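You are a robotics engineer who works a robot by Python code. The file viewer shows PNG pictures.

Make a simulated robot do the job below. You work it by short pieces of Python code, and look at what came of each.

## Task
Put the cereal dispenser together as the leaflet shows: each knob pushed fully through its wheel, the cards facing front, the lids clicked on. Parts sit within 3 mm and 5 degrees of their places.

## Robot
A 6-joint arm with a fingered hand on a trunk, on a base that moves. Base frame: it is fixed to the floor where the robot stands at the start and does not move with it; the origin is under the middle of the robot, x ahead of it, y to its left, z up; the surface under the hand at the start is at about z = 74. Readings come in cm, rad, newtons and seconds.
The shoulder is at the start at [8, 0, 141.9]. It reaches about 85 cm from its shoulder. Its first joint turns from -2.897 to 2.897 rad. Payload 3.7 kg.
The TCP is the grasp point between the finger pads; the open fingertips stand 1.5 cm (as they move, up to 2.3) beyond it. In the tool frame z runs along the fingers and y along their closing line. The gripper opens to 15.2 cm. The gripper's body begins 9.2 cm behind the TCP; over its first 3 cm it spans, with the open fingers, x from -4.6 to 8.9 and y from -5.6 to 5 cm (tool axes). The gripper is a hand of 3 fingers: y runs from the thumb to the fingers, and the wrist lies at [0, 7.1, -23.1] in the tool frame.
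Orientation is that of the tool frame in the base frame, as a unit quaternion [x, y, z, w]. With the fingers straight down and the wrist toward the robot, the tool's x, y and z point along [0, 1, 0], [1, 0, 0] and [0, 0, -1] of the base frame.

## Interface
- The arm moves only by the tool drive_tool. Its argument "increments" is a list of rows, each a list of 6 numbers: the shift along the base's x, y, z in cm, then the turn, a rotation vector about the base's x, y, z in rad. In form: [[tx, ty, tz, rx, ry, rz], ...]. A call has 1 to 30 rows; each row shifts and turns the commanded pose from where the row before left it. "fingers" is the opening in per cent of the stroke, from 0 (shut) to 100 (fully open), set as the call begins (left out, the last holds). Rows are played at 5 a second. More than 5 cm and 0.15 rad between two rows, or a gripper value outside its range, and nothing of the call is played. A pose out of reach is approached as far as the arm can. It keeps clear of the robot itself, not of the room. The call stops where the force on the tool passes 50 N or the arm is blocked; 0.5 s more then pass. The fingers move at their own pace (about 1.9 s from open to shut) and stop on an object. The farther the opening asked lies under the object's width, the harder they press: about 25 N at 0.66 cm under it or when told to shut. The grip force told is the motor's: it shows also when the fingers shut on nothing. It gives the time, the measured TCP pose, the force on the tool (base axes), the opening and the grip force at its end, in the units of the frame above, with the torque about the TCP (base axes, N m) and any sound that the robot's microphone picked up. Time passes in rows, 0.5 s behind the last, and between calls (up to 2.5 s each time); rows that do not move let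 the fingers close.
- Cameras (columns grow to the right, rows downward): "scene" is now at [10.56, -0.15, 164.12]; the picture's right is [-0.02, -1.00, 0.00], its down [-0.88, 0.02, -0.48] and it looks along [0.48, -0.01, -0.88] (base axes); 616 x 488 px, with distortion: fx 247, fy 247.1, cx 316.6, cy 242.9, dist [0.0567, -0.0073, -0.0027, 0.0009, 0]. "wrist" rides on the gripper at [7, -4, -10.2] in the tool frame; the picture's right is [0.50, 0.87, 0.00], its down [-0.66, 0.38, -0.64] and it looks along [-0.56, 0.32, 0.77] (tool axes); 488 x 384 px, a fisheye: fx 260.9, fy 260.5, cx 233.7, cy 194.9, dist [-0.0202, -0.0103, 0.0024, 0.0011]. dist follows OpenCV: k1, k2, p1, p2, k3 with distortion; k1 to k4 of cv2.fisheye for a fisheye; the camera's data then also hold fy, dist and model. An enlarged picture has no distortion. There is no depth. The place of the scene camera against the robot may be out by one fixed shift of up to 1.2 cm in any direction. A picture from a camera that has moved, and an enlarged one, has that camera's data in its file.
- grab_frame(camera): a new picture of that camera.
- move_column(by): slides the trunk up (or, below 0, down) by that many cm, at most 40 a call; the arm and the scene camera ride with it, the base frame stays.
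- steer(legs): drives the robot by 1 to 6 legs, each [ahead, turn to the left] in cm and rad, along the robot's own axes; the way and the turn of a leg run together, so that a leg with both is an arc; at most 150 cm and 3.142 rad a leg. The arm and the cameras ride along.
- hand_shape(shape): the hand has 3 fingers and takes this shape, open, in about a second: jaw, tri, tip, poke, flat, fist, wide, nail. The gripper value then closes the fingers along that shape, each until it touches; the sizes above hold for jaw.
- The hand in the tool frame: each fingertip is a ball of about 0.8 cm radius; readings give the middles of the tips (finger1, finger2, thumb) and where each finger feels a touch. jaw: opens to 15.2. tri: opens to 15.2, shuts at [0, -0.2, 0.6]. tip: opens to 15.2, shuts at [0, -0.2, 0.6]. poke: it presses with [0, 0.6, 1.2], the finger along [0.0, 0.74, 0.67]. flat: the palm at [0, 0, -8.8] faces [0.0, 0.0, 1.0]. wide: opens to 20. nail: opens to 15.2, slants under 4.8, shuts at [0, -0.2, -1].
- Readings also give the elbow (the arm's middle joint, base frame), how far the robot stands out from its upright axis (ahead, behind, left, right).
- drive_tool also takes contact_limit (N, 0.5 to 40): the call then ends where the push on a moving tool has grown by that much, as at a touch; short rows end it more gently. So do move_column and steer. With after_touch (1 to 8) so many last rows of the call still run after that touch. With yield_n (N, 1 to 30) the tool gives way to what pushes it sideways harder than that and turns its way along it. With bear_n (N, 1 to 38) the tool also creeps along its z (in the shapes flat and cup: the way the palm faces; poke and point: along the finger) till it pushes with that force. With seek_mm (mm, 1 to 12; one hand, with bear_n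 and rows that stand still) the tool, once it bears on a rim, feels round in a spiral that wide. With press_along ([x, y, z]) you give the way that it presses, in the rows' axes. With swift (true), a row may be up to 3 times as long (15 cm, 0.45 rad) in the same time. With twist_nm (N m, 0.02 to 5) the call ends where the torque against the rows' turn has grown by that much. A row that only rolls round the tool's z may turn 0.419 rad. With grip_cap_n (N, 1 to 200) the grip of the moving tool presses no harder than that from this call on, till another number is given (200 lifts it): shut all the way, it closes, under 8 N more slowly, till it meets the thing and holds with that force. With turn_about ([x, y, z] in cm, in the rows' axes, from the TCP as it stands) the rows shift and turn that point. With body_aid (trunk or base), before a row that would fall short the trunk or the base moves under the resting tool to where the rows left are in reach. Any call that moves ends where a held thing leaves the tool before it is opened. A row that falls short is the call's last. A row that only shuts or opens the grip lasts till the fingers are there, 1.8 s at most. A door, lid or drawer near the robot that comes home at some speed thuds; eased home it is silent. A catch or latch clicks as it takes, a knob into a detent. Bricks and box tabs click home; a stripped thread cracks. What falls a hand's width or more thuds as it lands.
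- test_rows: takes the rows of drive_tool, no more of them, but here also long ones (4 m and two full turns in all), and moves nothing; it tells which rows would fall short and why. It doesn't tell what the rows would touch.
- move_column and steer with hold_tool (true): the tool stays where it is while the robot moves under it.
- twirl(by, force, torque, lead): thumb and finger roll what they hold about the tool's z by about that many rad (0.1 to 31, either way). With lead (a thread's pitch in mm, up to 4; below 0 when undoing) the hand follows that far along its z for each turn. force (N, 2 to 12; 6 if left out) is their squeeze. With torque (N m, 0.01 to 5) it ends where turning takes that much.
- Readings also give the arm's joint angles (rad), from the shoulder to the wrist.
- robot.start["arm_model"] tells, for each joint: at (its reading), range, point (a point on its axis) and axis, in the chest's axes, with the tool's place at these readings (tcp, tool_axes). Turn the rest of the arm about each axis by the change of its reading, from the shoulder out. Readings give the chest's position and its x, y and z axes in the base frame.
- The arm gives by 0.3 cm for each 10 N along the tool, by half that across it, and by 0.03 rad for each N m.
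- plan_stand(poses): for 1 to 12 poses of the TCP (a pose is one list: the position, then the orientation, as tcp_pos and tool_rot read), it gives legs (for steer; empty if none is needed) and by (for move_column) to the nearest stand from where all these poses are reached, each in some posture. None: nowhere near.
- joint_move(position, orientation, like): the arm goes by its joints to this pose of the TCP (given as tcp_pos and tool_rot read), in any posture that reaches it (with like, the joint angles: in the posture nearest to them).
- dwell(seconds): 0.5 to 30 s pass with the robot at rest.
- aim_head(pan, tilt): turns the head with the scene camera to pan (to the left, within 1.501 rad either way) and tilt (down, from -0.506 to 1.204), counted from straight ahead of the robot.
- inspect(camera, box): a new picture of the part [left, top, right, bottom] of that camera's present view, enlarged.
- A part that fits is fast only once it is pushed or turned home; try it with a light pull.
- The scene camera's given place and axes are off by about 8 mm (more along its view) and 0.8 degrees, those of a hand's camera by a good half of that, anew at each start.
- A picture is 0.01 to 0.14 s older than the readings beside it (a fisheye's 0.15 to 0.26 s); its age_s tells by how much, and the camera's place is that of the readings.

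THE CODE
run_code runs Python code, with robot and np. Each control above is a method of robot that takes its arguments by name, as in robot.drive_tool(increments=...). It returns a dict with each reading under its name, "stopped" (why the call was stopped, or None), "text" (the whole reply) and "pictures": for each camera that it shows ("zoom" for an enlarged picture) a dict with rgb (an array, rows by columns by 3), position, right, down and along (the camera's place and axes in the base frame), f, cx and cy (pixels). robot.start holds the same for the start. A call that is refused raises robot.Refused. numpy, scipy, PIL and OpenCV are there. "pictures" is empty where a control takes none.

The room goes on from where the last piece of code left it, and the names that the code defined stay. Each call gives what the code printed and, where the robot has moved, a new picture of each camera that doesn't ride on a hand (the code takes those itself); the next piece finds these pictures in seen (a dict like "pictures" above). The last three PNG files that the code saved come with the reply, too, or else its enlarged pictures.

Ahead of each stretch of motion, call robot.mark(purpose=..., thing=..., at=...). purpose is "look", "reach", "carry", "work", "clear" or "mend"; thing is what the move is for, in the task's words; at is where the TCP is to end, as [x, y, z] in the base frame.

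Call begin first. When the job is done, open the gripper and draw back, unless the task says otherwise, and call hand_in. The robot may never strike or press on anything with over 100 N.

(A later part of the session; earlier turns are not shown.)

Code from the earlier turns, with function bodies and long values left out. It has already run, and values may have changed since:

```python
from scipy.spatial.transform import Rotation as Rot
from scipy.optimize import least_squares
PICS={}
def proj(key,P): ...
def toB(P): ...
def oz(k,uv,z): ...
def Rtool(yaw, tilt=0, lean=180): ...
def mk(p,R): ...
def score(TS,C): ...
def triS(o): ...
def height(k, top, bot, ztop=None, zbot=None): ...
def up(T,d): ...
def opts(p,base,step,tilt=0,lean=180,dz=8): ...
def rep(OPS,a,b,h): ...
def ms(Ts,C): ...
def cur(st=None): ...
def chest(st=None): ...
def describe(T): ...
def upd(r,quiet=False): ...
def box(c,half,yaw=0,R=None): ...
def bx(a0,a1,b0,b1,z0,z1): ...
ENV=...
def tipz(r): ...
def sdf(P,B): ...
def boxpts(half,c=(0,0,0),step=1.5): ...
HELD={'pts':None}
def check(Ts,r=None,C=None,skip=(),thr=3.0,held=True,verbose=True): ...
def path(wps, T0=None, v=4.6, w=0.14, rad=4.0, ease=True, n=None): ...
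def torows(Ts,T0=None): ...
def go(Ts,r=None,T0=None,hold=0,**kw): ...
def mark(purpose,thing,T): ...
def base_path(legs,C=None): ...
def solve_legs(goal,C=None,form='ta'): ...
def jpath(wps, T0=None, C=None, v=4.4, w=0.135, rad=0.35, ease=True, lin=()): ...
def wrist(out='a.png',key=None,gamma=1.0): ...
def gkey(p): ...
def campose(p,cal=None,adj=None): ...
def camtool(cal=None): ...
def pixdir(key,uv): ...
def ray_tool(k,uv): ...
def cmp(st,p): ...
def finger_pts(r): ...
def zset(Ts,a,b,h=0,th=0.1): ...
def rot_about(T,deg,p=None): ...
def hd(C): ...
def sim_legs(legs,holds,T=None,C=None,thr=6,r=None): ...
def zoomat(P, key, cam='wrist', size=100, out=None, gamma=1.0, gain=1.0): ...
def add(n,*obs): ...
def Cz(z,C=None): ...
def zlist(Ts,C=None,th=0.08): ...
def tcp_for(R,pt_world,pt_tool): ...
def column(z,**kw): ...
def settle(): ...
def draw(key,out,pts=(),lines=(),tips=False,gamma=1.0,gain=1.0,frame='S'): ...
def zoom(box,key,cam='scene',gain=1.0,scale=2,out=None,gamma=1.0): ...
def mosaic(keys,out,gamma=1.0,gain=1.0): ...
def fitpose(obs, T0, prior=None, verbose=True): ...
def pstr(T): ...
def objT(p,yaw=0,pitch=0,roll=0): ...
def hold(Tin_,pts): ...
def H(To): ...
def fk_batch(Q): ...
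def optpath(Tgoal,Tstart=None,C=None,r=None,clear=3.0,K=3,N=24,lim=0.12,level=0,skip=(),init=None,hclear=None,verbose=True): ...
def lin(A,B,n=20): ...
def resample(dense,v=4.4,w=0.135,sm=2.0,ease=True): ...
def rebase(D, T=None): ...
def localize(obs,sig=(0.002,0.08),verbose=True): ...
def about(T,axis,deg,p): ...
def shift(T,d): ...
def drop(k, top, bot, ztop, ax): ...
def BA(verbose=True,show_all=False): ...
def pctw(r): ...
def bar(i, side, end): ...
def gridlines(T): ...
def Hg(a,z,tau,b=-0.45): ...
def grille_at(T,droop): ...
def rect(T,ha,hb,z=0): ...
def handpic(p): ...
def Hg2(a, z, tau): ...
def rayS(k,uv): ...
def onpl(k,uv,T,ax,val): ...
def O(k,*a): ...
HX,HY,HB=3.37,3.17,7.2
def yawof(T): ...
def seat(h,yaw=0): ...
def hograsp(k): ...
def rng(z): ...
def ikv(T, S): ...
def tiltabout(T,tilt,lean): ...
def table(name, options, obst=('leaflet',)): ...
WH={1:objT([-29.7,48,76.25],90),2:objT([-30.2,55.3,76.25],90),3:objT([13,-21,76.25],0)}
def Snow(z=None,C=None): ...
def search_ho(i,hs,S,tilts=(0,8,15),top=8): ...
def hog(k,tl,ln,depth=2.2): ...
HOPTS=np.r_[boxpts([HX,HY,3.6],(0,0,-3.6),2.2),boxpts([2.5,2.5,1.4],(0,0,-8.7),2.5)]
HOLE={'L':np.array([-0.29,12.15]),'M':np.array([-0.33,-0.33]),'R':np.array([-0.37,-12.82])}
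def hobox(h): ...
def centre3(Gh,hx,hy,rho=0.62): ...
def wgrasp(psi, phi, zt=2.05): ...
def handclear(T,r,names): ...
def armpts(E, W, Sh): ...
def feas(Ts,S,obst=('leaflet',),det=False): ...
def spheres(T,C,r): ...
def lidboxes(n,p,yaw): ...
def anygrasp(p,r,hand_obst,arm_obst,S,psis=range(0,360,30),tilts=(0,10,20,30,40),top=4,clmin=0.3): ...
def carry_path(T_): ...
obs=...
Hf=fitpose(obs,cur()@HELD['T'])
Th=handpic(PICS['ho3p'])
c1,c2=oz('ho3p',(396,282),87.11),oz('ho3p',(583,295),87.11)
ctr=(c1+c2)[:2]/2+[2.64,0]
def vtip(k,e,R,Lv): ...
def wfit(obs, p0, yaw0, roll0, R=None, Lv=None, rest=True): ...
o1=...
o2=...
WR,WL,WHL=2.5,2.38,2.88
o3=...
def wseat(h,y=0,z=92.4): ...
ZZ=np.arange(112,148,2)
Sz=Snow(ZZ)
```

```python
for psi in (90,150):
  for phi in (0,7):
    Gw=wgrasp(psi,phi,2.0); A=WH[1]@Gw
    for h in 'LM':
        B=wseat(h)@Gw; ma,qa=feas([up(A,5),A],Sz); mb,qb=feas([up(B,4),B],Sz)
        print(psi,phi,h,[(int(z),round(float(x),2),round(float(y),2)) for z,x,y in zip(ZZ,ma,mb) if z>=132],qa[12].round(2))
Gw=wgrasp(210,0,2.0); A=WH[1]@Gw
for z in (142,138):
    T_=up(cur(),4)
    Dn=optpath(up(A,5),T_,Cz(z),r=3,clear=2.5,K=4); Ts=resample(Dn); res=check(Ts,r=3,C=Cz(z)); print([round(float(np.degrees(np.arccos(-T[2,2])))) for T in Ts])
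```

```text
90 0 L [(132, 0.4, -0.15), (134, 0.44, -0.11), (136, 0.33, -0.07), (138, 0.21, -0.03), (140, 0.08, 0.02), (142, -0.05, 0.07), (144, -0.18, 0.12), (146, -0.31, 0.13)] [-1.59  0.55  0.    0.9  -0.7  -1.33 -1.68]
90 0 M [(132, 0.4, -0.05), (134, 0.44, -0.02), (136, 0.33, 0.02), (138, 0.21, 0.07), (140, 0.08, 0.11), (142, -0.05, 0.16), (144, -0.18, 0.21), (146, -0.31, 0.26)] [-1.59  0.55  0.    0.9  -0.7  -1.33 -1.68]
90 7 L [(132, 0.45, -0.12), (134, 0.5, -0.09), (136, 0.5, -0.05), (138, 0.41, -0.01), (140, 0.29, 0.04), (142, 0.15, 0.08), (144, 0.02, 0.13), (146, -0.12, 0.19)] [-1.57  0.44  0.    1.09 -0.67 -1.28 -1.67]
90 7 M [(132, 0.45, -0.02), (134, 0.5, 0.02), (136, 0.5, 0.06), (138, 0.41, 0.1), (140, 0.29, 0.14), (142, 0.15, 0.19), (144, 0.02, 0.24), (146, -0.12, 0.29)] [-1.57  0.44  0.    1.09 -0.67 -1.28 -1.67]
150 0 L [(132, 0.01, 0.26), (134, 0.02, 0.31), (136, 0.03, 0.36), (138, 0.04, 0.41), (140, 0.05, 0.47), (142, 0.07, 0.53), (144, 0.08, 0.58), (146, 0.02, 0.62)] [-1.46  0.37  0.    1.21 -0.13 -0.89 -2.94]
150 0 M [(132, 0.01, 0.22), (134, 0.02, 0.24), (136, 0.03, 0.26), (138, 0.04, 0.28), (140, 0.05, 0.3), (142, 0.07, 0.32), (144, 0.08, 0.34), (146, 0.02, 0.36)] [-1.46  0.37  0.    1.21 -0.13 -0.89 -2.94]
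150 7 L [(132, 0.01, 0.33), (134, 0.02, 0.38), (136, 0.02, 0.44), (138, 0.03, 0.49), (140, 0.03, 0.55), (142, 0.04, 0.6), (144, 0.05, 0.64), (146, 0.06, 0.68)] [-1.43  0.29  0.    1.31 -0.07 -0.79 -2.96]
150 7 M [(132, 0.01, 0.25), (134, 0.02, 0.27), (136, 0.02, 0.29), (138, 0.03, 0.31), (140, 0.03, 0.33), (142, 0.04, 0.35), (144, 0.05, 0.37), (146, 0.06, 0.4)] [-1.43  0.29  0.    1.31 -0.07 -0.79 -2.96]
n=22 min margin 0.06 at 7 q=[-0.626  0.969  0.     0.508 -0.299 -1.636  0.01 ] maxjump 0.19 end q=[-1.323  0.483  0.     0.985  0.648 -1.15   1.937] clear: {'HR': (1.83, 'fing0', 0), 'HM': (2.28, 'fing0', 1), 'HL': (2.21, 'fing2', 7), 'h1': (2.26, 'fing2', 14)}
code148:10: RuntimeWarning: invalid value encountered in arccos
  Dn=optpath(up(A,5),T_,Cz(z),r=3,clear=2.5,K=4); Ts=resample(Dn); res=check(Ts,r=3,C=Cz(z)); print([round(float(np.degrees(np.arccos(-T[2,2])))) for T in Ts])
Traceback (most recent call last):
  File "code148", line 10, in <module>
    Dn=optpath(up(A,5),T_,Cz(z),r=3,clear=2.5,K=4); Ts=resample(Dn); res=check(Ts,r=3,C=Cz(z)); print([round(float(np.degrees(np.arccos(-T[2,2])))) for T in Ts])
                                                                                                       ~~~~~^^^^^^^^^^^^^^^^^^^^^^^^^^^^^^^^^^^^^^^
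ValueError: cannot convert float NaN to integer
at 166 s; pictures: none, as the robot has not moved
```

```python
def wgrasp(psi,phi,zt=2.0,off=0.33):
    odd=[d for d in (180,60,-60) if (psi+d)%180==90][0]; n=np.radians(psi+odd)
    G=mk([0,-off*np.sin(n),zt+0.6],Rtool(psi))
    return about(G,np.array([0,1.,0]),-phi,np.array([0,0,zt]))
Gw=wgrasp(150,0); A=WH[1]@Gw; Ah=up(A,1.9)
T_=shift(cur(),[-0.3,0.3,4.2])
Dn=optpath(up(A,6),T_,r=2.5,clear=3,K=4,lim=0.06)+lin(up(A,6),Ah)[1:]
Ts=resample(Dn); res=check(Ts,r=[5.3,4.5,3.5,2.5]+[1.7]*(len(Ts)-4))
for T in Ts[::3]: print(describe(T))
if res[0]>0.02 and res[1]<0.4:
    mark('clear','housing',T_)
    r=go([cur(),up(cur(),1.5),T_],r=5.3)
    mark('reach','wheel',A)
    Dn=optpath(up(A,6),r=2.5,clear=3,K=4,lim=0.06)+lin(up(A,6),Ah)[1:]
    Ts=resample(Dn); res=check(Ts,r=[5.3,4.5,3.5,2.5]+[1.7]*(len(Ts)-4))
    r=go(Ts,r=1.7,hold=2)
    p=wrist('a.png')
    zoom([150,100,330,280],'w1g','wrist',out='b.png')
```

```text
n=26 min margin 0.07 at 23 q=[-1.45   0.373  0.     1.204 -0.134 -0.894 -2.928] maxjump 0.13 end q=[-1.458  0.404  0.     1.001 -0.149 -0.719 -2.911] clear: {'HM': (2.56, 'fing0', 1), 'HR': (2.42, 'fing1', 0), 'HL': (2.98, 'fing1', 8), 'h1': (2.94, 'fing2', 17), 'w1': (0.6, 'fing0', 25), 'w2': (2.14, 'fing2', 25)}
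p=[ -0.59 -10.34  97.73] psi=64.2 tilt=9.0 lean=89
p=[-0.02 -0.79 99.23] psi=85.8 tilt=6.7 lean=46
p=[-0.47  8.12 99.  ] psi=108.3 tilt=7.9 lean=22
p=[-3.25 16.66 98.85] psi=131.0 tilt=9.9 lean=16
p=[-7.85 23.94 98.58] psi=153.9 tilt=11.3 lean=22
p=[-12.87  30.41  96.99] psi=176.8 tilt=10.6 lean=34
p=[-18.3   37.34  93.26] psi=-160.5 tilt=7.5 lean=43
p=[-24.88  44.11  88.33] psi=-138.0 tilt=3.3 lean=40
p=[-29.41  47.9   82.4 ] psi=-122.7 tilt=0.0 lean=-180
t=169.1 p=[ -0.83 -12.21  96.98] psi=60.1 tilt=10.2 lean=96 F=[-0.5 -0.1 -0.3] M=[ 0.   -0.01  0.03] w=8.95 g=0.0 stop=None
   q [-0.194, 0.775, 0.0, 0.88, -0.84, -1.857, -1.285] base [-57.9   6.  142. ] -17.5 tips [[4.65, 2.73, 0.65], [-4.6, 2.47, 0.57], [0.03, -5.34, 0.57]] ["joints allow a turn about the tool's z of: [0.698, -1.571]", 'stops so far: 1']
n=26 min margin 0.08 at 23 q=[-1.451  0.365  0.     1.208 -0.136 -0.887 -2.927] maxjump 0.16 end q=[-1.457  0.409  0.     0.988 -0.15  -0.711 -2.911] clear: {'HM': (2.52, 'fing0', 1), 'HR': (2.12, 'fing1', 0), 'w1': (0.6, 'fing0', 25), 'w2': (2.14, 'fing2', 25)}
t=175.0 p=[-29.21  48.12  81.24] psi=-122.8 tilt=0.3 lean=172 F=[-0.7 -0.1  0.4] M=[-0.02  0.01 -0.01] w=1.83 g=0.1 stop=None
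   q [-1.457, 0.405, 0.0, 1.002, -0.157, -0.719, -2.908] base [-58.    6.1 142. ] -17.5 tips [[1.55, 0.88, 0.56], [-1.51, 0.81, 0.49], [0.03, -1.82, 0.55]] ['mean force: [0.43, 0.07, -0.26]', "joints allow a turn about the tool's z of: [1.047, 0.0]", 'stops so far: 1']
at 175 s; pictures: scene, a.png, b.png
```

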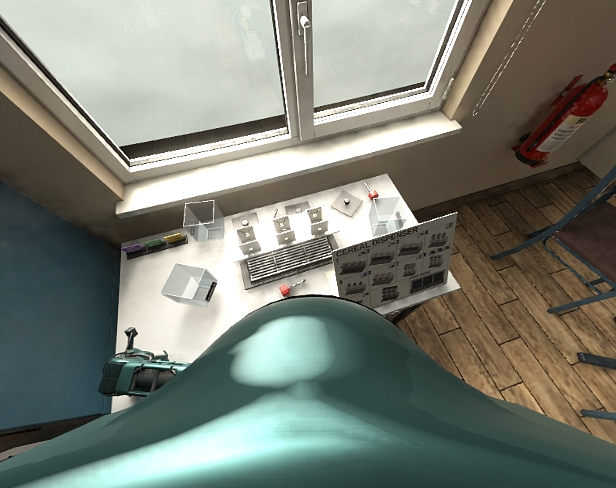

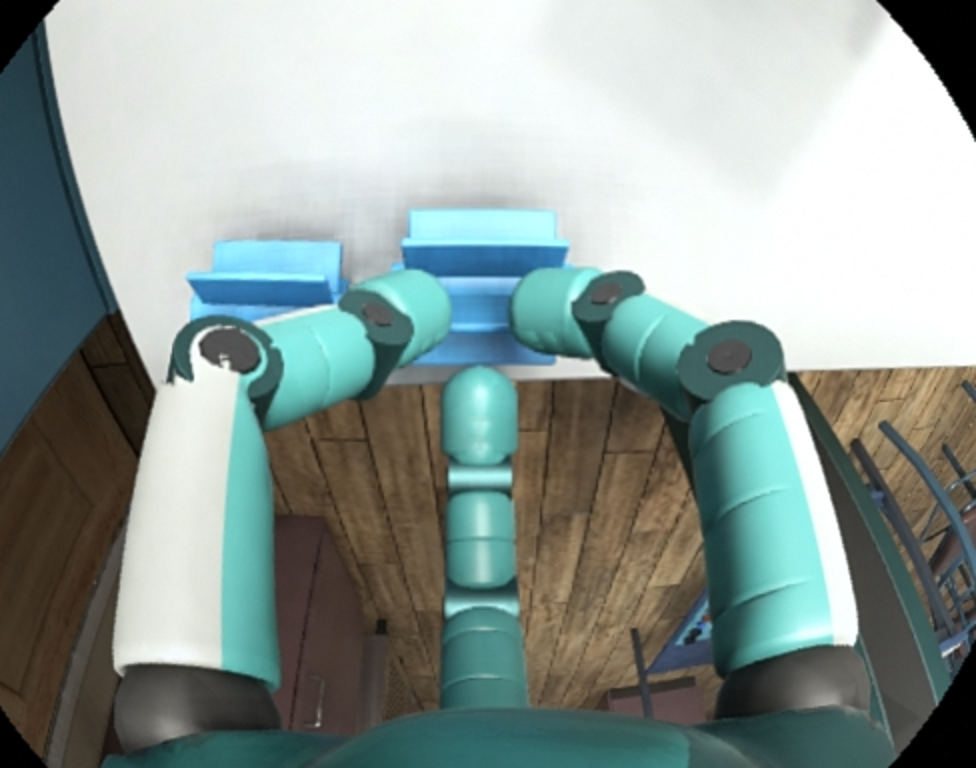

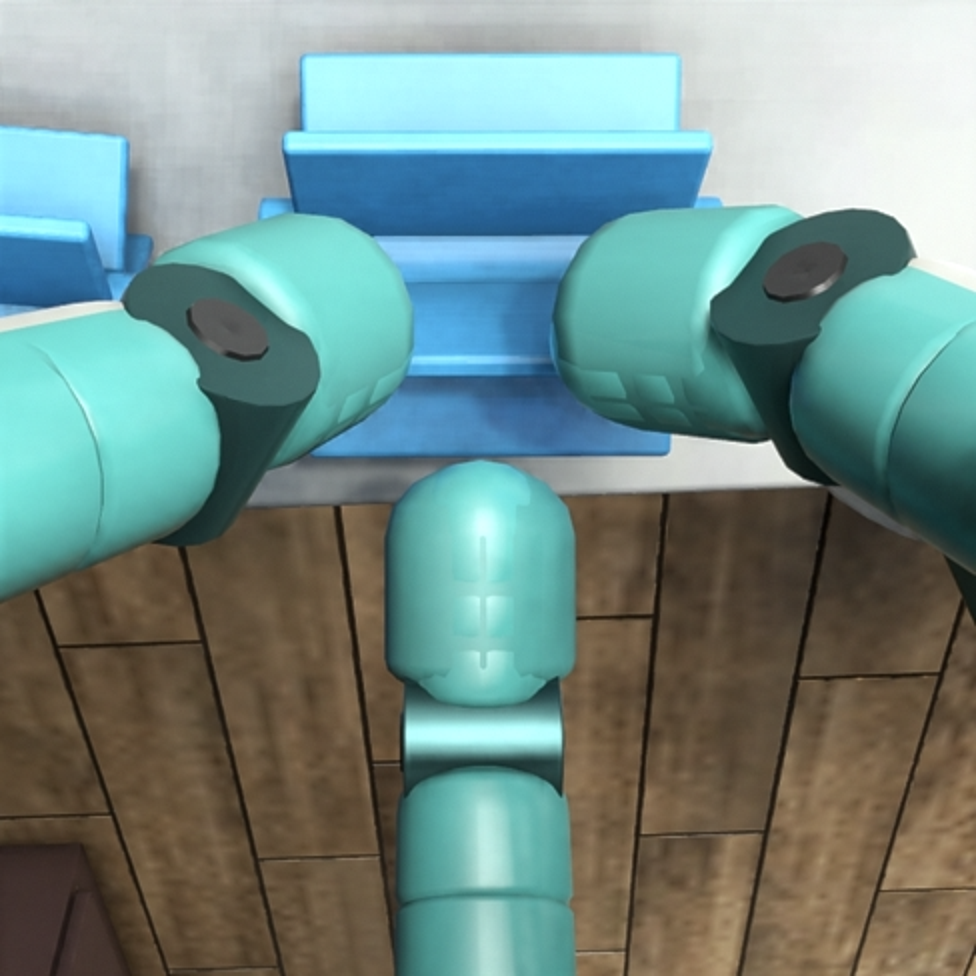

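```python
def vpt(k,e,s=0,t=0.12):
    th=np.radians(60*k); return [e*WL,WR*np.sin(th)+s*t*np.cos(th),WR*np.cos(th)-s*t*np.sin(th)]
def vln(k,s): return (vpt(k,-1,s),vpt(k,1,s))
obs=O('w1g',((283,141),vpt(-1,1)),((712,140),vpt(-1,-1)),((500,131),vln(-1,-1)),((500,151),vln(-1,1)),((300,55),vpt(-2,1,1)),((682,55),vpt(-2,-1,1)),((480,355),vln(0,-1)),((480,376),vln(0,1)),((330,456),vln(1,-1)),((670,454),vpt(1,-1,-1)))
Wf=fitpose(obs,WH[1]); Th=handpic(PICS['w1g']); print(pstr(WH[1]),describe(Th)); print((np.linalg.inv(Wf)@Th)[:3,3],Gw[:3,3])
Wf2=fitpose(obs,WH[1],prior=[0.005,0.005,1,30,30,30]); print((np.linalg.inv(Wf2)@Th)[:3,3])
```

```text
fit p=[-29.78  47.76  76.79] yaw=87.12 pitch=-0.01 roll=0.17 res [0.8, 0.4, 0.0, 1.8, 1.0, 1.0, 3.1, 0.1, 1.6, 0.7] sd deg [0.54 0.37 0.31] cm [0.02 0.01 0.04]
p=[-29.74  47.92  76.6 ] yaw=87.29 pitch=0.00 roll=0.00 p=[-29.25  47.94  81.3 ] psi=-122.9 tilt=0.6 lean=167
[ 0.214 -0.508  4.512] [ 0.   -0.33  2.6 ]
fit p=[-29.78  47.76  76.78] yaw=87.13 pitch=-0.00 roll=0.06 res [0.7, 0.4, 0.1, 1.7, 0.8, 0.8, 3.3, 0.0, 1.8, 0.9] sd deg [0.25 0.23 0.24] cm [0.02 0.01 0.04]
[ 0.214 -0.515  4.513]
at 175 s; pictures: none, as the robot has not moved
```

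```python
Wt=objT([*Wf2[:2,3],76.73],yawof(Wf2)); A=Wt@Gw
r=go([up(A,1.6),up(A,1.0),up(A,0.4),A],T0=Th,hold=2)
zoom([150,100,330,280],'w1h','wrist',out='b.png')
```

```text
t=176.3 p=[-29.71  47.66  79.13] psi=-122.8 tilt=0.3 lean=172 F=[ 0.4 -0.8  1.2] M=[ 0.02 -0.01 -0.03] w=1.83 g=0.1 stop=None
   q [-1.463, 0.417, 0.0, 0.901, -0.18, -0.632, -2.875] base [-58.   6. 142.] -17.5 tips [[1.55, 0.88, 0.56], [-1.43, 0.82, 0.59], [0.04, -1.68, 0.53]] ['mean force: [0.3, 0.41, 0.43]', "joints allow a turn about the tool's z of: [0.873, 0.0]", 'stops so far: 1']
at 176 s; pictures: scene, b.png
```

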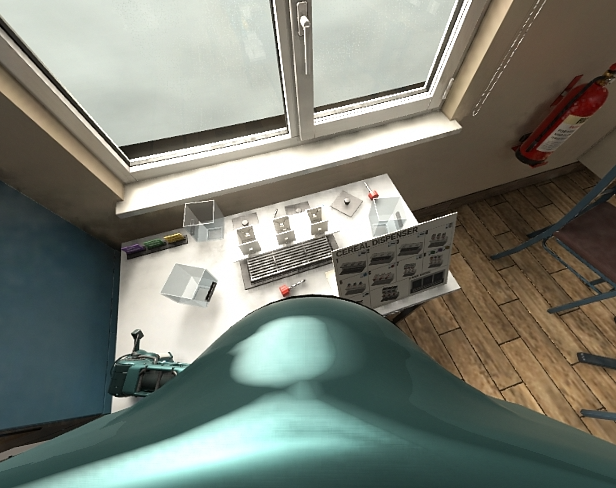

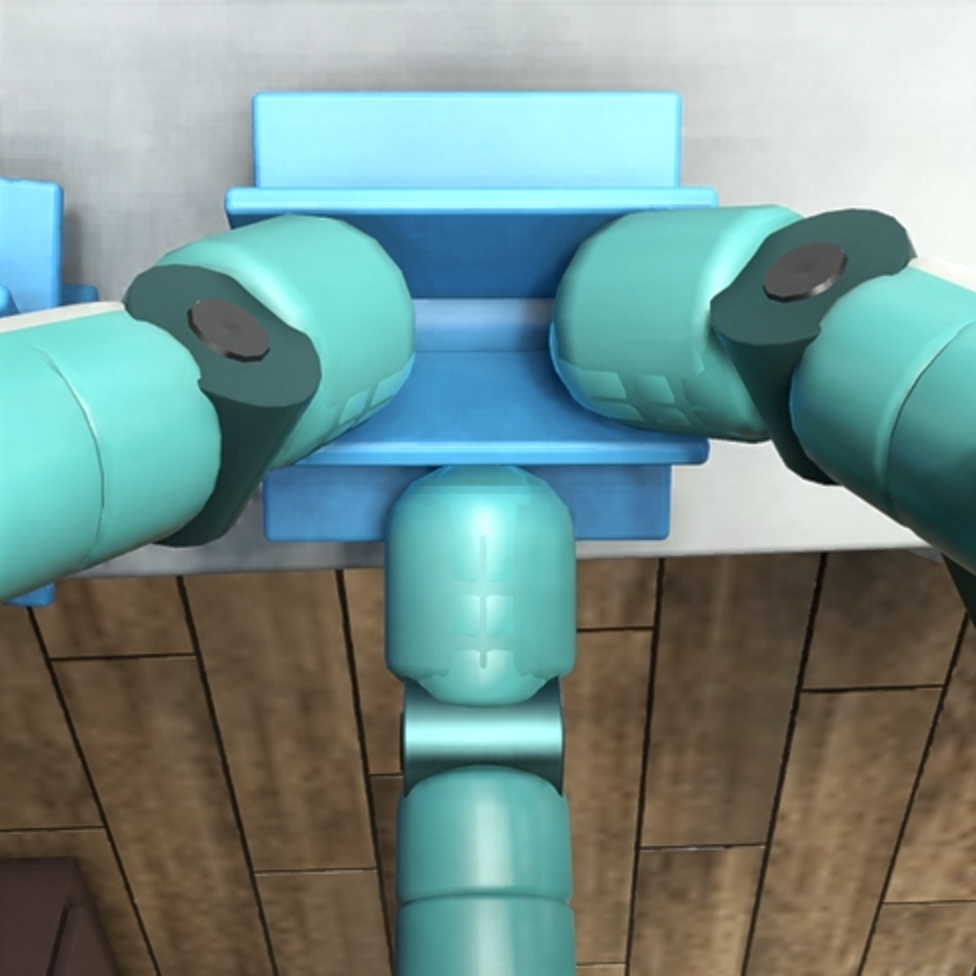

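```python
obs=O('w1h',((226,200),vpt(-1,1)),((717,199),vpt(-1,-1)),((500,187),vln(-1,-1)),((500,213),vln(-1,1)),((253,94),vpt(-2,1,1)),((682,94),vpt(-2,-1,1)),((480,441),vln(0,-1)),((480,464),vln(0,1)),((709,451),vpt(0,-1)),((267,540),vpt(1,1,-1)),((669,539),vpt(1,-1,-1)))
Wf=fitpose(obs,WH[1]); Th=handpic(PICS['w1h']); print(describe(Th)); rel=np.linalg.inv(Wf)@Th; print(rel[:3,3],Gw[:3,3])
CMD={'T':mk([-29.65,47.69,79.15],cur()[:3,:3])}
def gc(Ts,**kw):
    res=go(Ts,T0=CMD['T'],**kw)
    CMD['T']=cur() if res['stopped'] else Ts[-1]
    print('   meas-cmd',(cur()[:3,3]-Ts[-1][:3,3]).round(2),np.degrees(Rot.from_matrix(cur()[:3,:3]@Ts[-1][:3,:3].T).as_rotvec()).round(2)); return res
def nudge(D,Th): 
    # commanded pose that moves the hand from its seen pose Th to D
    return mk(CMD['T'][:3,3]+D[:3,3]-Th[:3,3],D[:3,:3]@Th[:3,:3].T@CMD['T'][:3,:3])
```

```text
fit p=[-29.92  47.56  76.86] yaw=87.26 pitch=0.04 roll=-0.09 res [0.9, 1.2, 0.9, 4.0, 2.1, 1.1, 3.7, 0.2, 2.3, 1.7, 2.5] sd deg [0.4  0.32 0.25] cm [0.02 0.01 0.03]
p=[-29.71  47.44  79.34] psi=-122.8 tilt=0.6 lean=146
[-0.113 -0.222  2.482] [ 0.   -0.33  2.6 ]
at 176 s; pictures: none, as the robot has not moved
```

```python
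r=gc([CMD['T']]*2,fingers=0)
zoom([150,100,330,280],'w1i','wrist',out='b.png')
```

```text
t=177.2 p=[-29.7   47.68  79.17] psi=-122.8 tilt=0.4 lean=-170 F=[0.4 0.2 1.5] M=[ 0.03 -0.04  0.01] w=0.01 g=4.3 stop=None
   q [-1.463, 0.417, 0.0, 0.902, -0.18, -0.632, -2.875] base [-58.   6. 142.] -17.5 tips [[0.93, 0.52, 0.71], [-1.11, 0.63, 0.69], [0.03, -0.86, 0.7]] ['mean force: [-0.11, -0.03, 0.66]', 'touch: [-, [-0.47, 0.23, 0.6], [-0.25, -0.71, 1.02]]', "joints allow a turn about the tool's z of: [0.873, 0.0]", 'stops so far: 1']
   meas-cmd [-0.05 -0.01  0.02] [ 0.11 -0.02  0.  ]
at 177 s; pictures: scene, b.png
```

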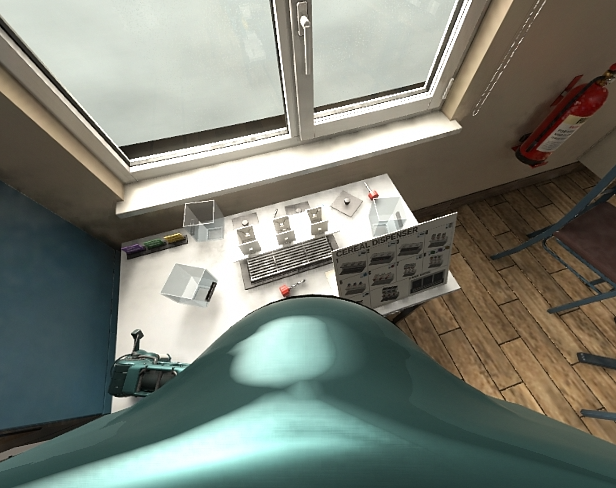

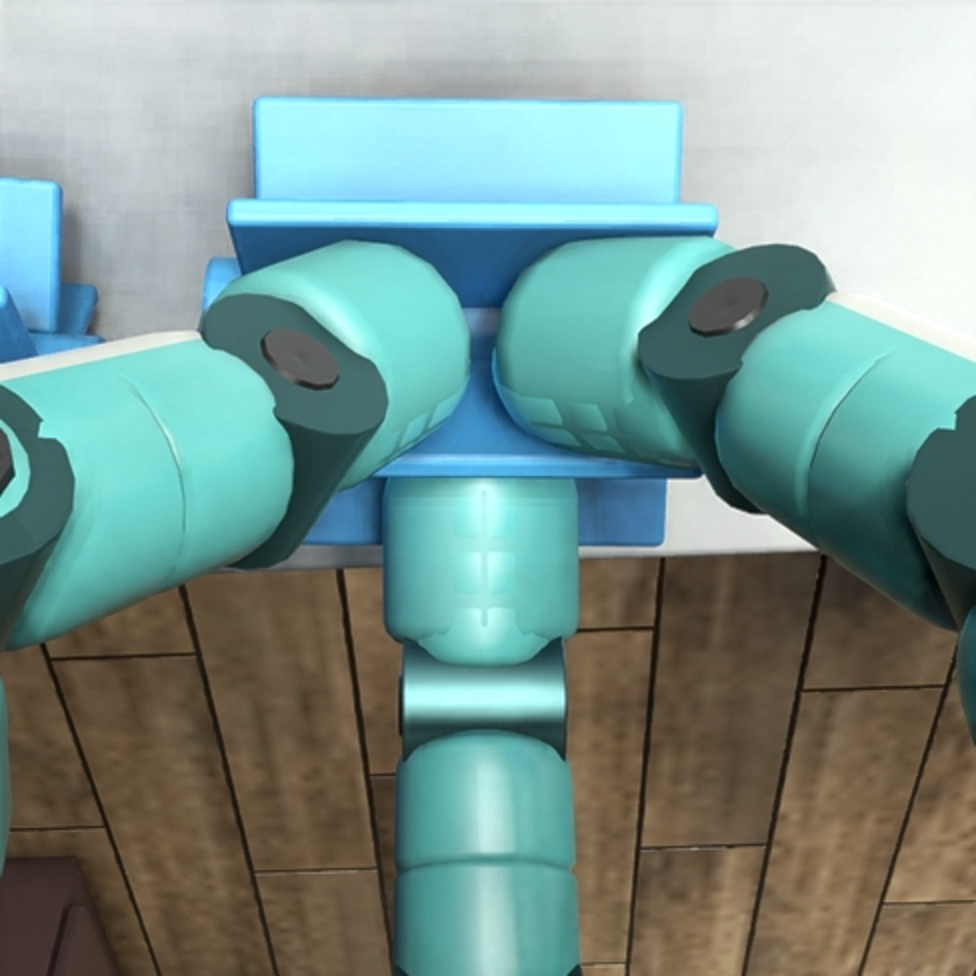

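```python
r=upd(robot.dwell(seconds=0.5))
zoom([150,100,330,280],'w1j','wrist',out='b.png')
```

```text
t=177.7 p=[-29.71  47.65  79.08] psi=-122.8 tilt=0.3 lean=172 F=[ 0.7  1.1 -0.7] M=[-0.01  0.01  0.01] w=0.18 g=12.7 stop=None
   q [-1.463, 0.417, 0.0, 0.899, -0.18, -0.632, -2.875] base [-57.9   6.1 142. ] -17.5 tips [[0.6, 0.36, 0.41], [-0.9, 0.56, 0.61], [-0.04, -0.69, 0.48]] ['mean force: [0.12, -0.3, 0.82]', 'touch: [[0.25, 0.32, 0.64], [-0.51, 0.38, 0.6], [-0.1, -0.27, 0.44]]', 'stops so far: 1']
at 178 s; pictures: scene, b.png
```

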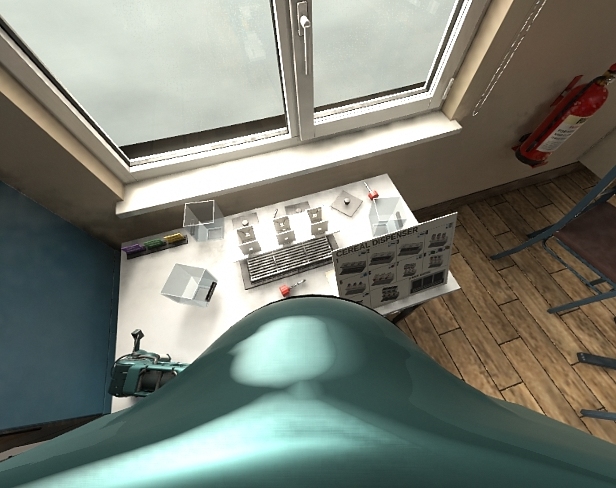

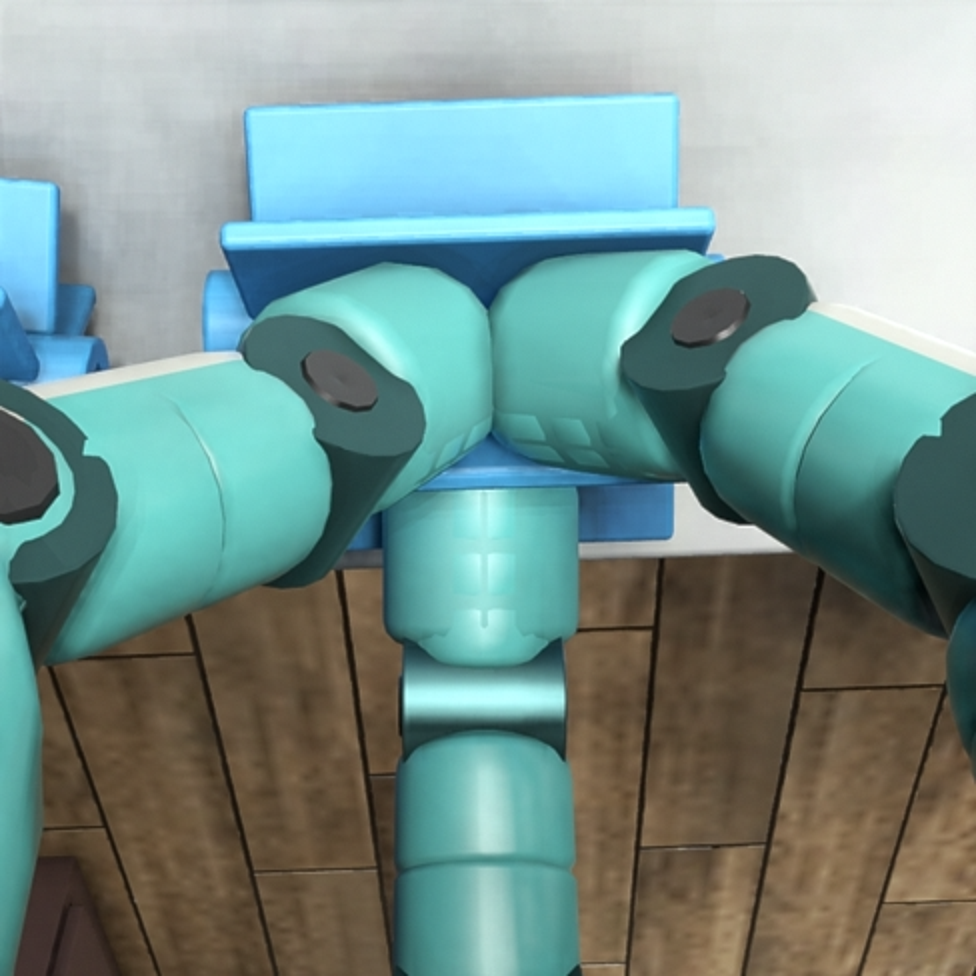

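```python
obs=O('w1j',((220,237),vpt(-1,1)),((715,220),vpt(-1,-1)),((480,214),vln(-1,-1)),((480,241),vln(-1,1)),((245,109),vpt(-2,1,1)),((679,94),vpt(-2,-1,1)),((560,487),vln(0,1)),((672,539),vpt(1,-1,-1)),((350,550),vln(1,-1)))
Wf=fitpose(obs,WH[1]); Th=handpic(PICS['w1j']); print((np.linalg.inv(Wf)@Th)[:3,3])
WPTS=np.array([vpt(k,e) for k in range(6) for e in(-1,0,1)]+[[e*WHL,0.8*np.sin(t),0.8*np.cos(t)] for e in(-1,1) for t in np.arange(0,6.28,0.785)])
hold(np.linalg.inv(Th)@Wf,WPTS); del ENV['w1']
B=H(wseat('L',z=97.5)); print(describe(B))
T_=CMD['T']; Dn=lin(T_,up(T_,4))+optpath(up(B,1.5),up(T_,4),r=1.0,clear=2.5,K=4,lim=0.06,level=1)[1:]+lin(up(B,1.5),B)[1:]
Ts=resample(Dn,v=4); res=check(Ts,r=1.0)
if res[0]>0.02 and res[1]<0.4:
    mark('carry','wheel',up(B,-5))
    r=gc(Ts,hold=2)
    p=wrist('a.png')
    zoom([140,70,340,270],'w1p','wrist',out='b.png')
```

```text
fit p=[-29.97  47.56  76.94] yaw=88.81 pitch=-0.40 roll=-4.83 res [1.2, 0.5, 2.2, 2.1, 2.5, 2.2, 0.4, 1.7, 1.9] sd deg [0.46 0.33 0.3 ] cm [0.02 0.01 0.03]
[-0.107 -0.454  2.318]
p=[-0.38 11.6  99.82] psi=148.2 tilt=4.8 lean=-84
n=16 min margin 0.10 at 0 q=[-1.462  0.391  0.     1.034 -0.16  -0.737 -2.902] maxjump 0.17 end q=[-0.523  0.531  0.     1.512 -0.395 -1.517 -2.431] clear: {'table*': (2.55, 'held', 0), 'w2': (2.9, 'fing2', 0), 'w2*': (1.54, 'held', 0), 'h1*': (2.51, 'held', 7), 'HL*': (0.7, 'held', 15)}
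t=181.8 p=[-0.53 11.53 99.79] psi=148.1 tilt=5.2 lean=-88 F=[ 0.7 -0.4 -0.8] M=[-0.01 -0.01  0.02] w=0.05 g=11.8 stop=None
   q [-0.518, 0.52, 0.0, 1.536, -0.387, -1.524, -2.433] base [-57.9   6.  142. ] -17.5 tips [[0.59, 0.38, 0.59], [-0.9, 0.56, 0.61], [0.02, -0.79, 0.6]] ['mean force: [-0.17, -0.05, -0.37]', 'touch: [[0.23, 0.32, 0.64], [-0.45, 0.35, 0.58], [-0.08, -0.27, 0.65]]', "joints allow a turn about the tool's z of: [1.047, -0.524]", 'stops so far: 1']
   meas-cmd [-0.15 -0.07 -0.03] [ 0.48 -0.29 -0.1 ]
at 182 s; pictures: scene, a.png, b.png
```

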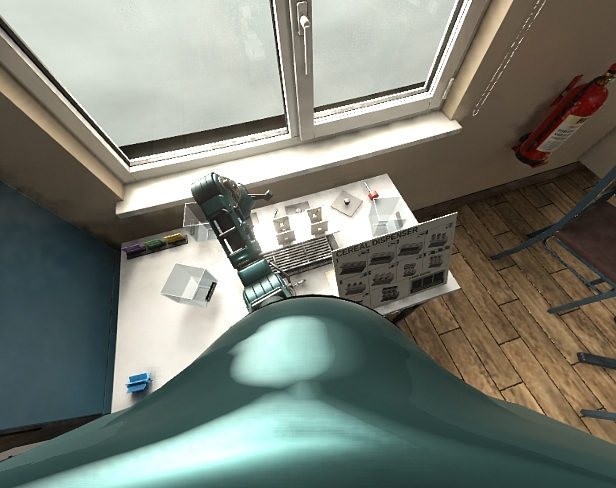

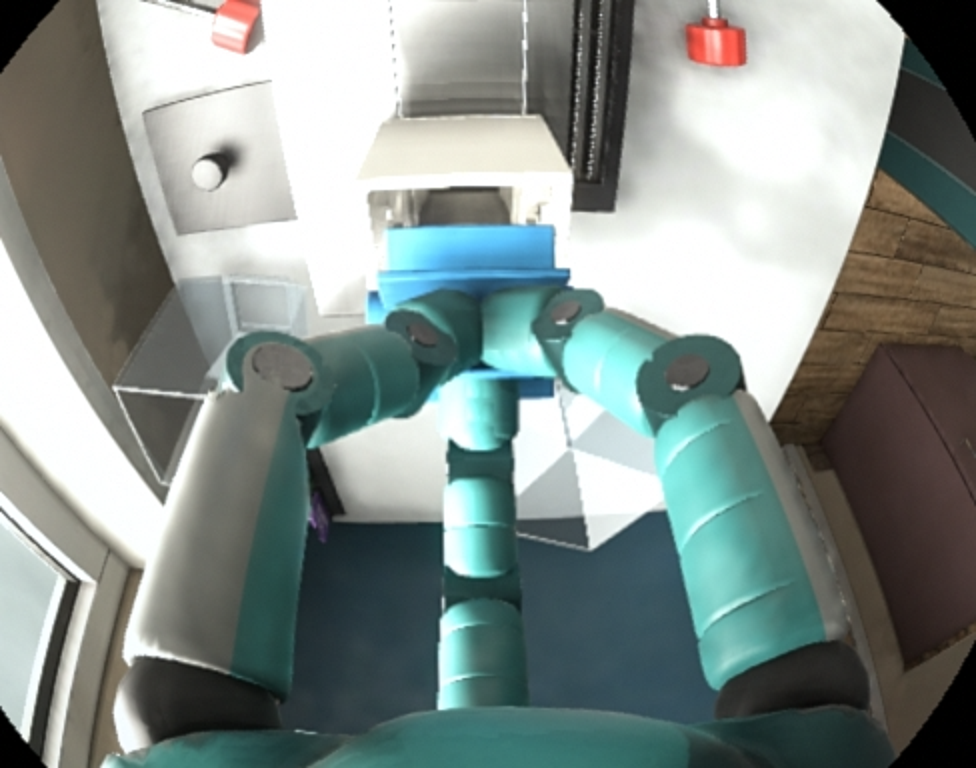

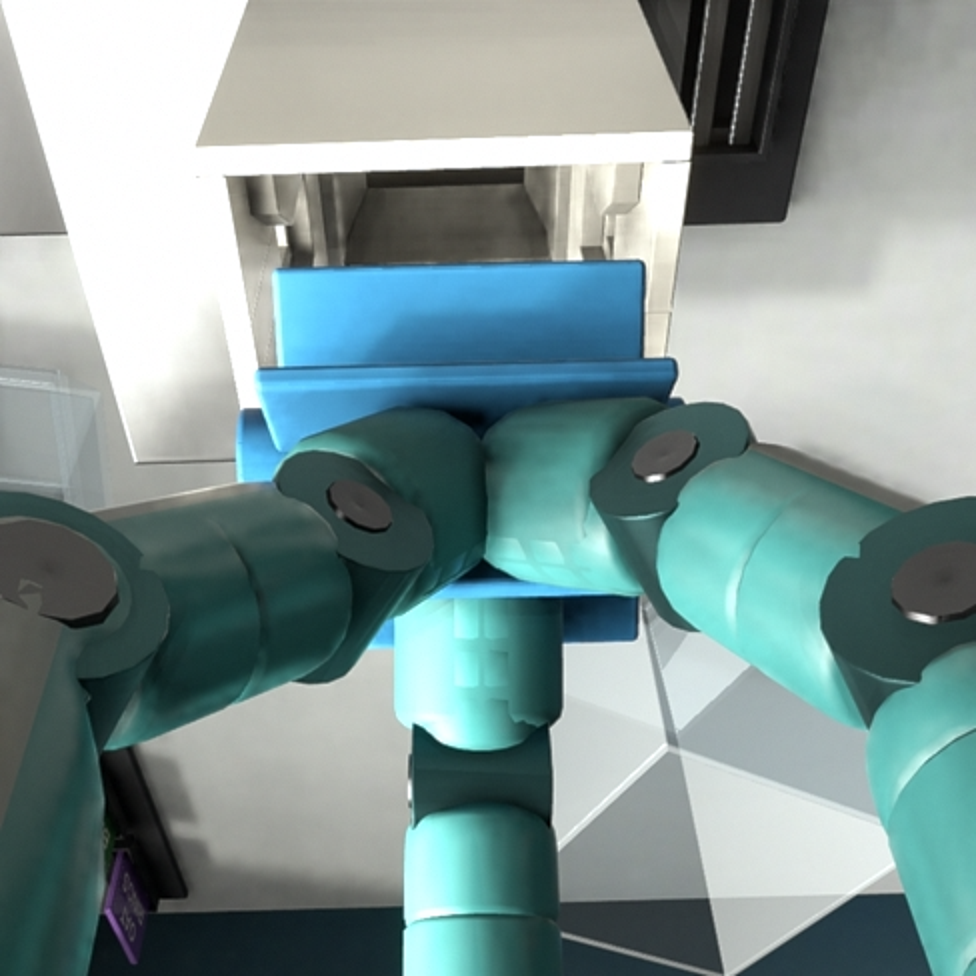

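```python
IX,IY=2.98,2.79
def ln_(a,b): return (list(a),list(b))
oh=O('w1p',((198,147),[HX,-HY,0]),((691,130),[-HX,-HY,0]),((227,177),[IX,-IY,0]),((691,160),[-HX,-IY,0]),((259,366),ln_([IX,-2,0],[IX,2,0])),((668,355),ln_([-HX,-2,0],[-HX,2,0])),((248,0),ln_([HX,-HY,0],[HX,-HY,-5])),((638,0),ln_([-HX,-HY,0],[-HX,-HY,-5])))
Hf=fitpose(oh,seat('L'),prior=[0.006,0.006,1,30,30,0.15])
ow=O('w1p',((255,378),vpt(-1,1)),((678,368),vpt(-1,-1)),((470,364),vln(-1,-1)),((470,387),vln(-1,1)),((273,269),vpt(-2,1,1)),((644,261),vpt(-2,-1,1)),((500,597),vln(0,1)),((637,639),vpt(1,-1,-1)),((380,648),vln(1,-1)))
Th=handpic(PICS['w1p']); Wf=fitpose(ow,Th@HELD['T']); print(pstr(Th@HELD['T'])); print('wheel in housing',pstr(np.linalg.inv(Hf)@Wf),describe(Th))
zoom([60,0,170,125],'k2B','wrist',out='a.png',gamma=1.2)
zoom([325,0,390,50],'k1B','wrist',out='c.png',gamma=1.0)
```

```text
fit p=[-0.35 12.14 94.39] yaw=-0.05 pitch=-0.09 roll=0.00 res [3.8, 2.8, 2.0, 1.1, 2.7, 2.4, 0.8, 0.3] sd deg [0.27 0.22 0.23] cm [0.01 0.02 0.05]
fit p=[-0.47 11.98 97.56] yaw=-1.39 pitch=-1.23 roll=0.24 res [1.2, 1.1, 0.2, 3.3, 2.2, 1.9, 0.2, 0.3, 1.8] sd deg [0.38 0.53 0.37] cm [0.01 0.03 0.04]
p=[-0.53 12.   97.57] yaw=-0.26 pitch=-0.27 roll=0.56
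wheel in housing p=[-0.12 -0.16  3.17] yaw=-1.34 pitch=-1.14 roll=0.24 p=[-0.65 11.52 99.89] psi=148.1 tilt=5.3 lean=-87
at 182 s; pictures: a.png, c.png
```

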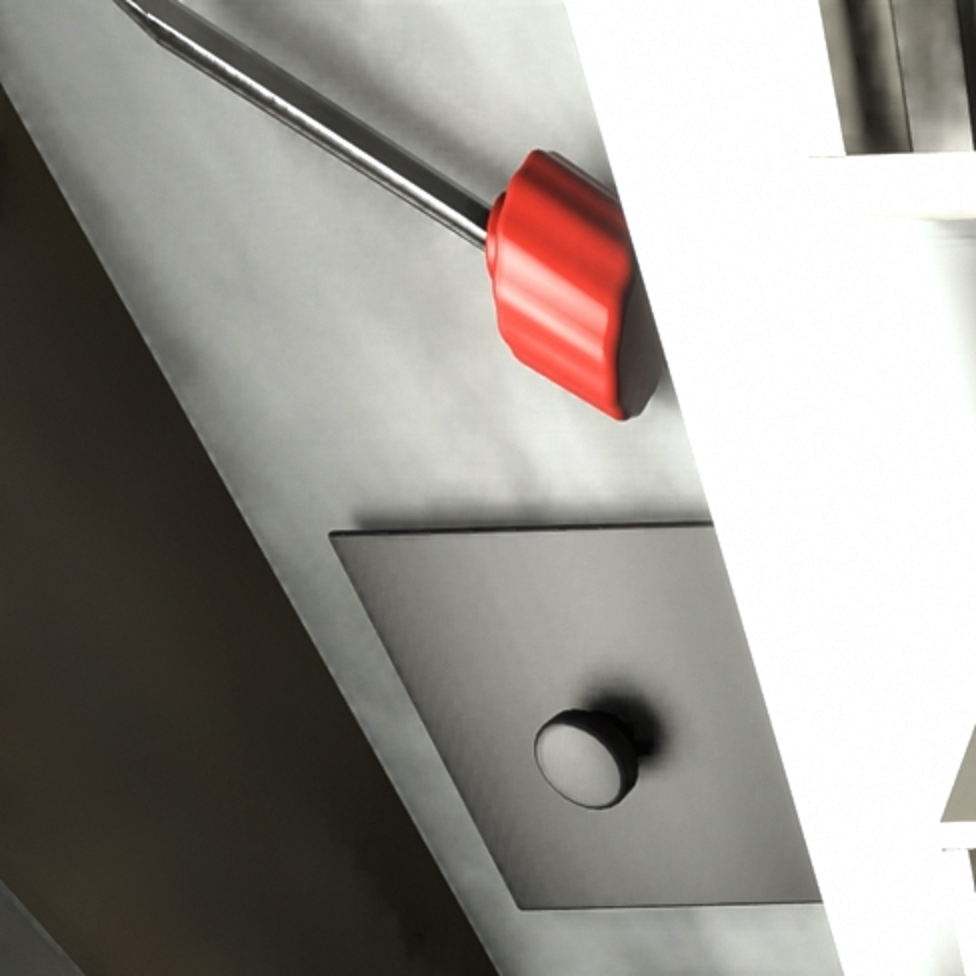

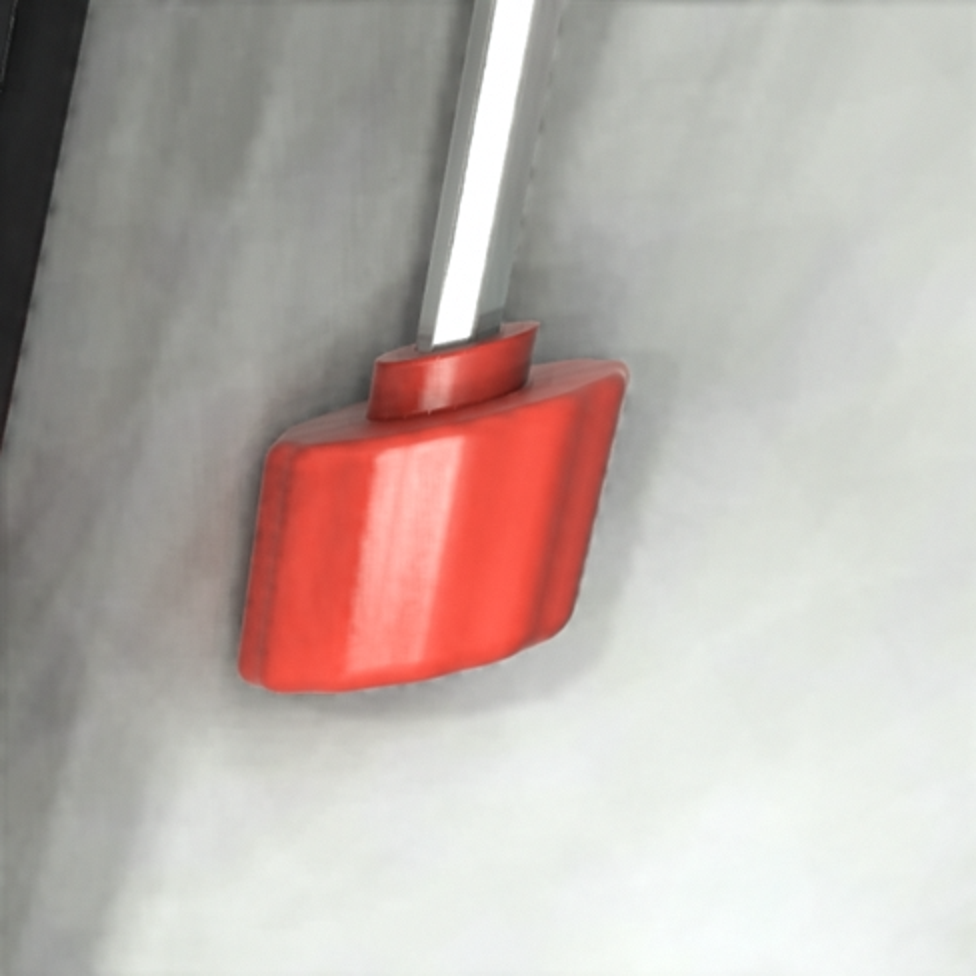

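```python
hold(np.linalg.inv(Th)@Wf,WPTS); HLf=Hf
D_=H(Hf@objT([0,0,1.3])); N_=shift(nudge(D_,Th),[-0.08,-0.04,0]); print(describe(N_))
r=gc([up(N_,1.2),up(N_,0.5),N_],hold=2)
zoom([140,70,340,270],'w1q','wrist',out='b.png')
```

```text
p=[-0.28 11.72 97.95] psi=149.5 tilt=4.9 lean=-68
t=183.3 p=[-0.23 11.53 97.99] psi=149.3 tilt=5.1 lean=-69 F=[-0.2  0.  -0.5] M=[ 0.05 -0.03  0.03] w=0.12 g=12.3 stop=None
   q [-0.515, 0.527, 0.0, 1.454, -0.377, -1.47, -2.435] base [-57.9   6.  142. ] -17.5 tips [[0.59, 0.38, 0.59], [-0.9, 0.56, 0.61], [0.01, -0.72, 0.5]] ['mean force: [-0.01, -0.24, -0.06]', 'touch: [[0.17, 0.28, 0.55], [-0.63, 0.34, 0.59], [-0.11, -0.29, 0.61]]', "joints allow a turn about the tool's z of: [1.222, -0.524]", 'stops so far: 1']
   meas-cmd [ 0.04 -0.19  0.04] [ 0.34  0.11 -0.18]
at 183 s; pictures: scene, b.png
```

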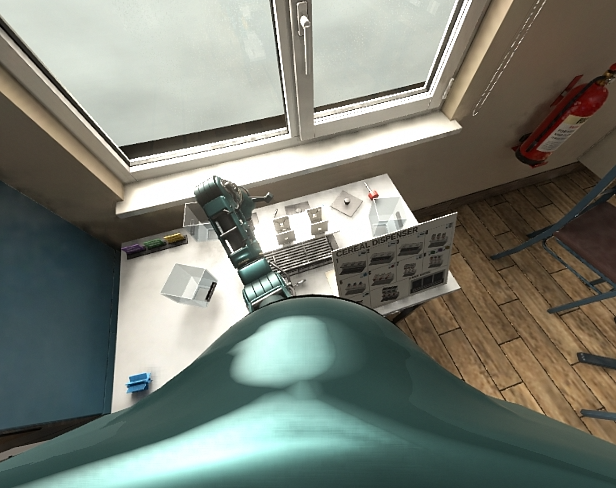

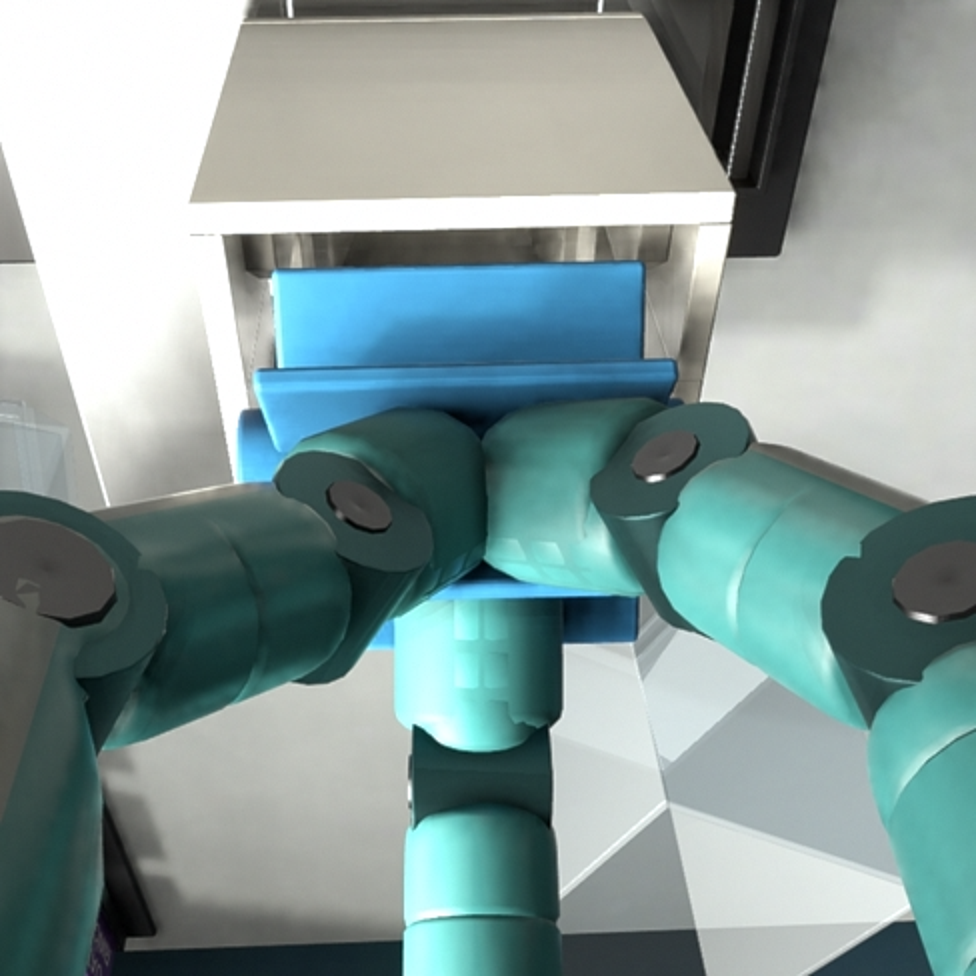

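```python
oh=O('w1q',((190,203),[HX,-HY,0]),((735,191),[-HX,-HY,0]),((222,234),[IX,-IY,0]),((699,224),[-IX,-IY,0]),((731,223),[-HX,-IY,0]),((247,405),ln_([IX,-2,0],[IX,2,0])),((679,360),ln_([-IX,-2,0],[-IX,2,0])),((702,398),ln_([-HX,-2,0],[-HX,2,0])),((243,20),[HX,-HY,-HB]),((642,14),[-HX,-HY,-HB]))
Hf=fitpose(oh,seat('L'),prior=[0.01,0.01,1,30,30,0.3])
Th=handpic(PICS['w1q']); Wf=Th@HELD['T']; print('wheel in housing',pstr(np.linalg.inv(Hf)@Wf))
print('hub end +x',onpl('w1q',(236,445),Wf,2,0.0),onpl('w1q',(236,445),Wf,2,0.6))
print(onpl('w1q',(222,234),Hf,2,0),onpl('w1q',(699,224),Hf,2,0))
```

```text
fit p=[-0.28 12.18 94.48] yaw=-0.17 pitch=-0.05 roll=0.49 res [3.9, 2.3, 1.4, 1.4, 0.4, 3.1, 0.7, 2.6, 0.5, 0.4] sd deg [0.19 0.2  0.19] cm [0.01 0.02 0.04]
wheel in housing p=[ 0.05 -0.09  1.21] yaw=0.12 pitch=0.22 roll=-0.59
hub end +x [ 2.98 -0.38 -0.  ] [ 2.85 -0.81  0.6 ]
[ 3.   -2.78  0.  ] [-2.97 -2.78  0.  ]
at 183 s; pictures: none, as the robot has not moved
```

```python
N_=shift(CMD['T'],[-0.04,0.07,0])
r=gc([up(N_,-d) for d in (0.3,0.7,1.1,1.6,2.1,2.5,2.85)],contact_limit=2.5,hold=2)
zoom([140,70,340,270],'w1r','wrist',out='b.png')
```

```text
t=185.6 p=[-0.17 11.69 95.09] psi=149.3 tilt=5.3 lean=-68 F=[0.4 0.5 0.1] M=[ 0.   -0.01 -0.02] w=0.15 g=11.7 stop=None
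   q [-0.518, 0.508, 0.0, 1.377, -0.382, -1.382, -2.398] base [-57.9   6.  142. ] -17.5 tips [[0.51, 0.36, 0.45], [-0.9, 0.56, 0.61], [0.01, -0.72, 0.5]] ['mean force: [0.26, 0.0, -0.24]', 'touch: [[0.13, 0.29, 0.67], [-0.46, 0.26, 0.63], [-0.14, -0.33, 0.68]]', "joints allow a turn about the tool's z of: [1.571, -0.524]", 'stops so far: 1']
   meas-cmd [ 0.15 -0.1  -0.01] [ 0.43  0.18 -0.18]
at 186 s; pictures: scene, b.png
```

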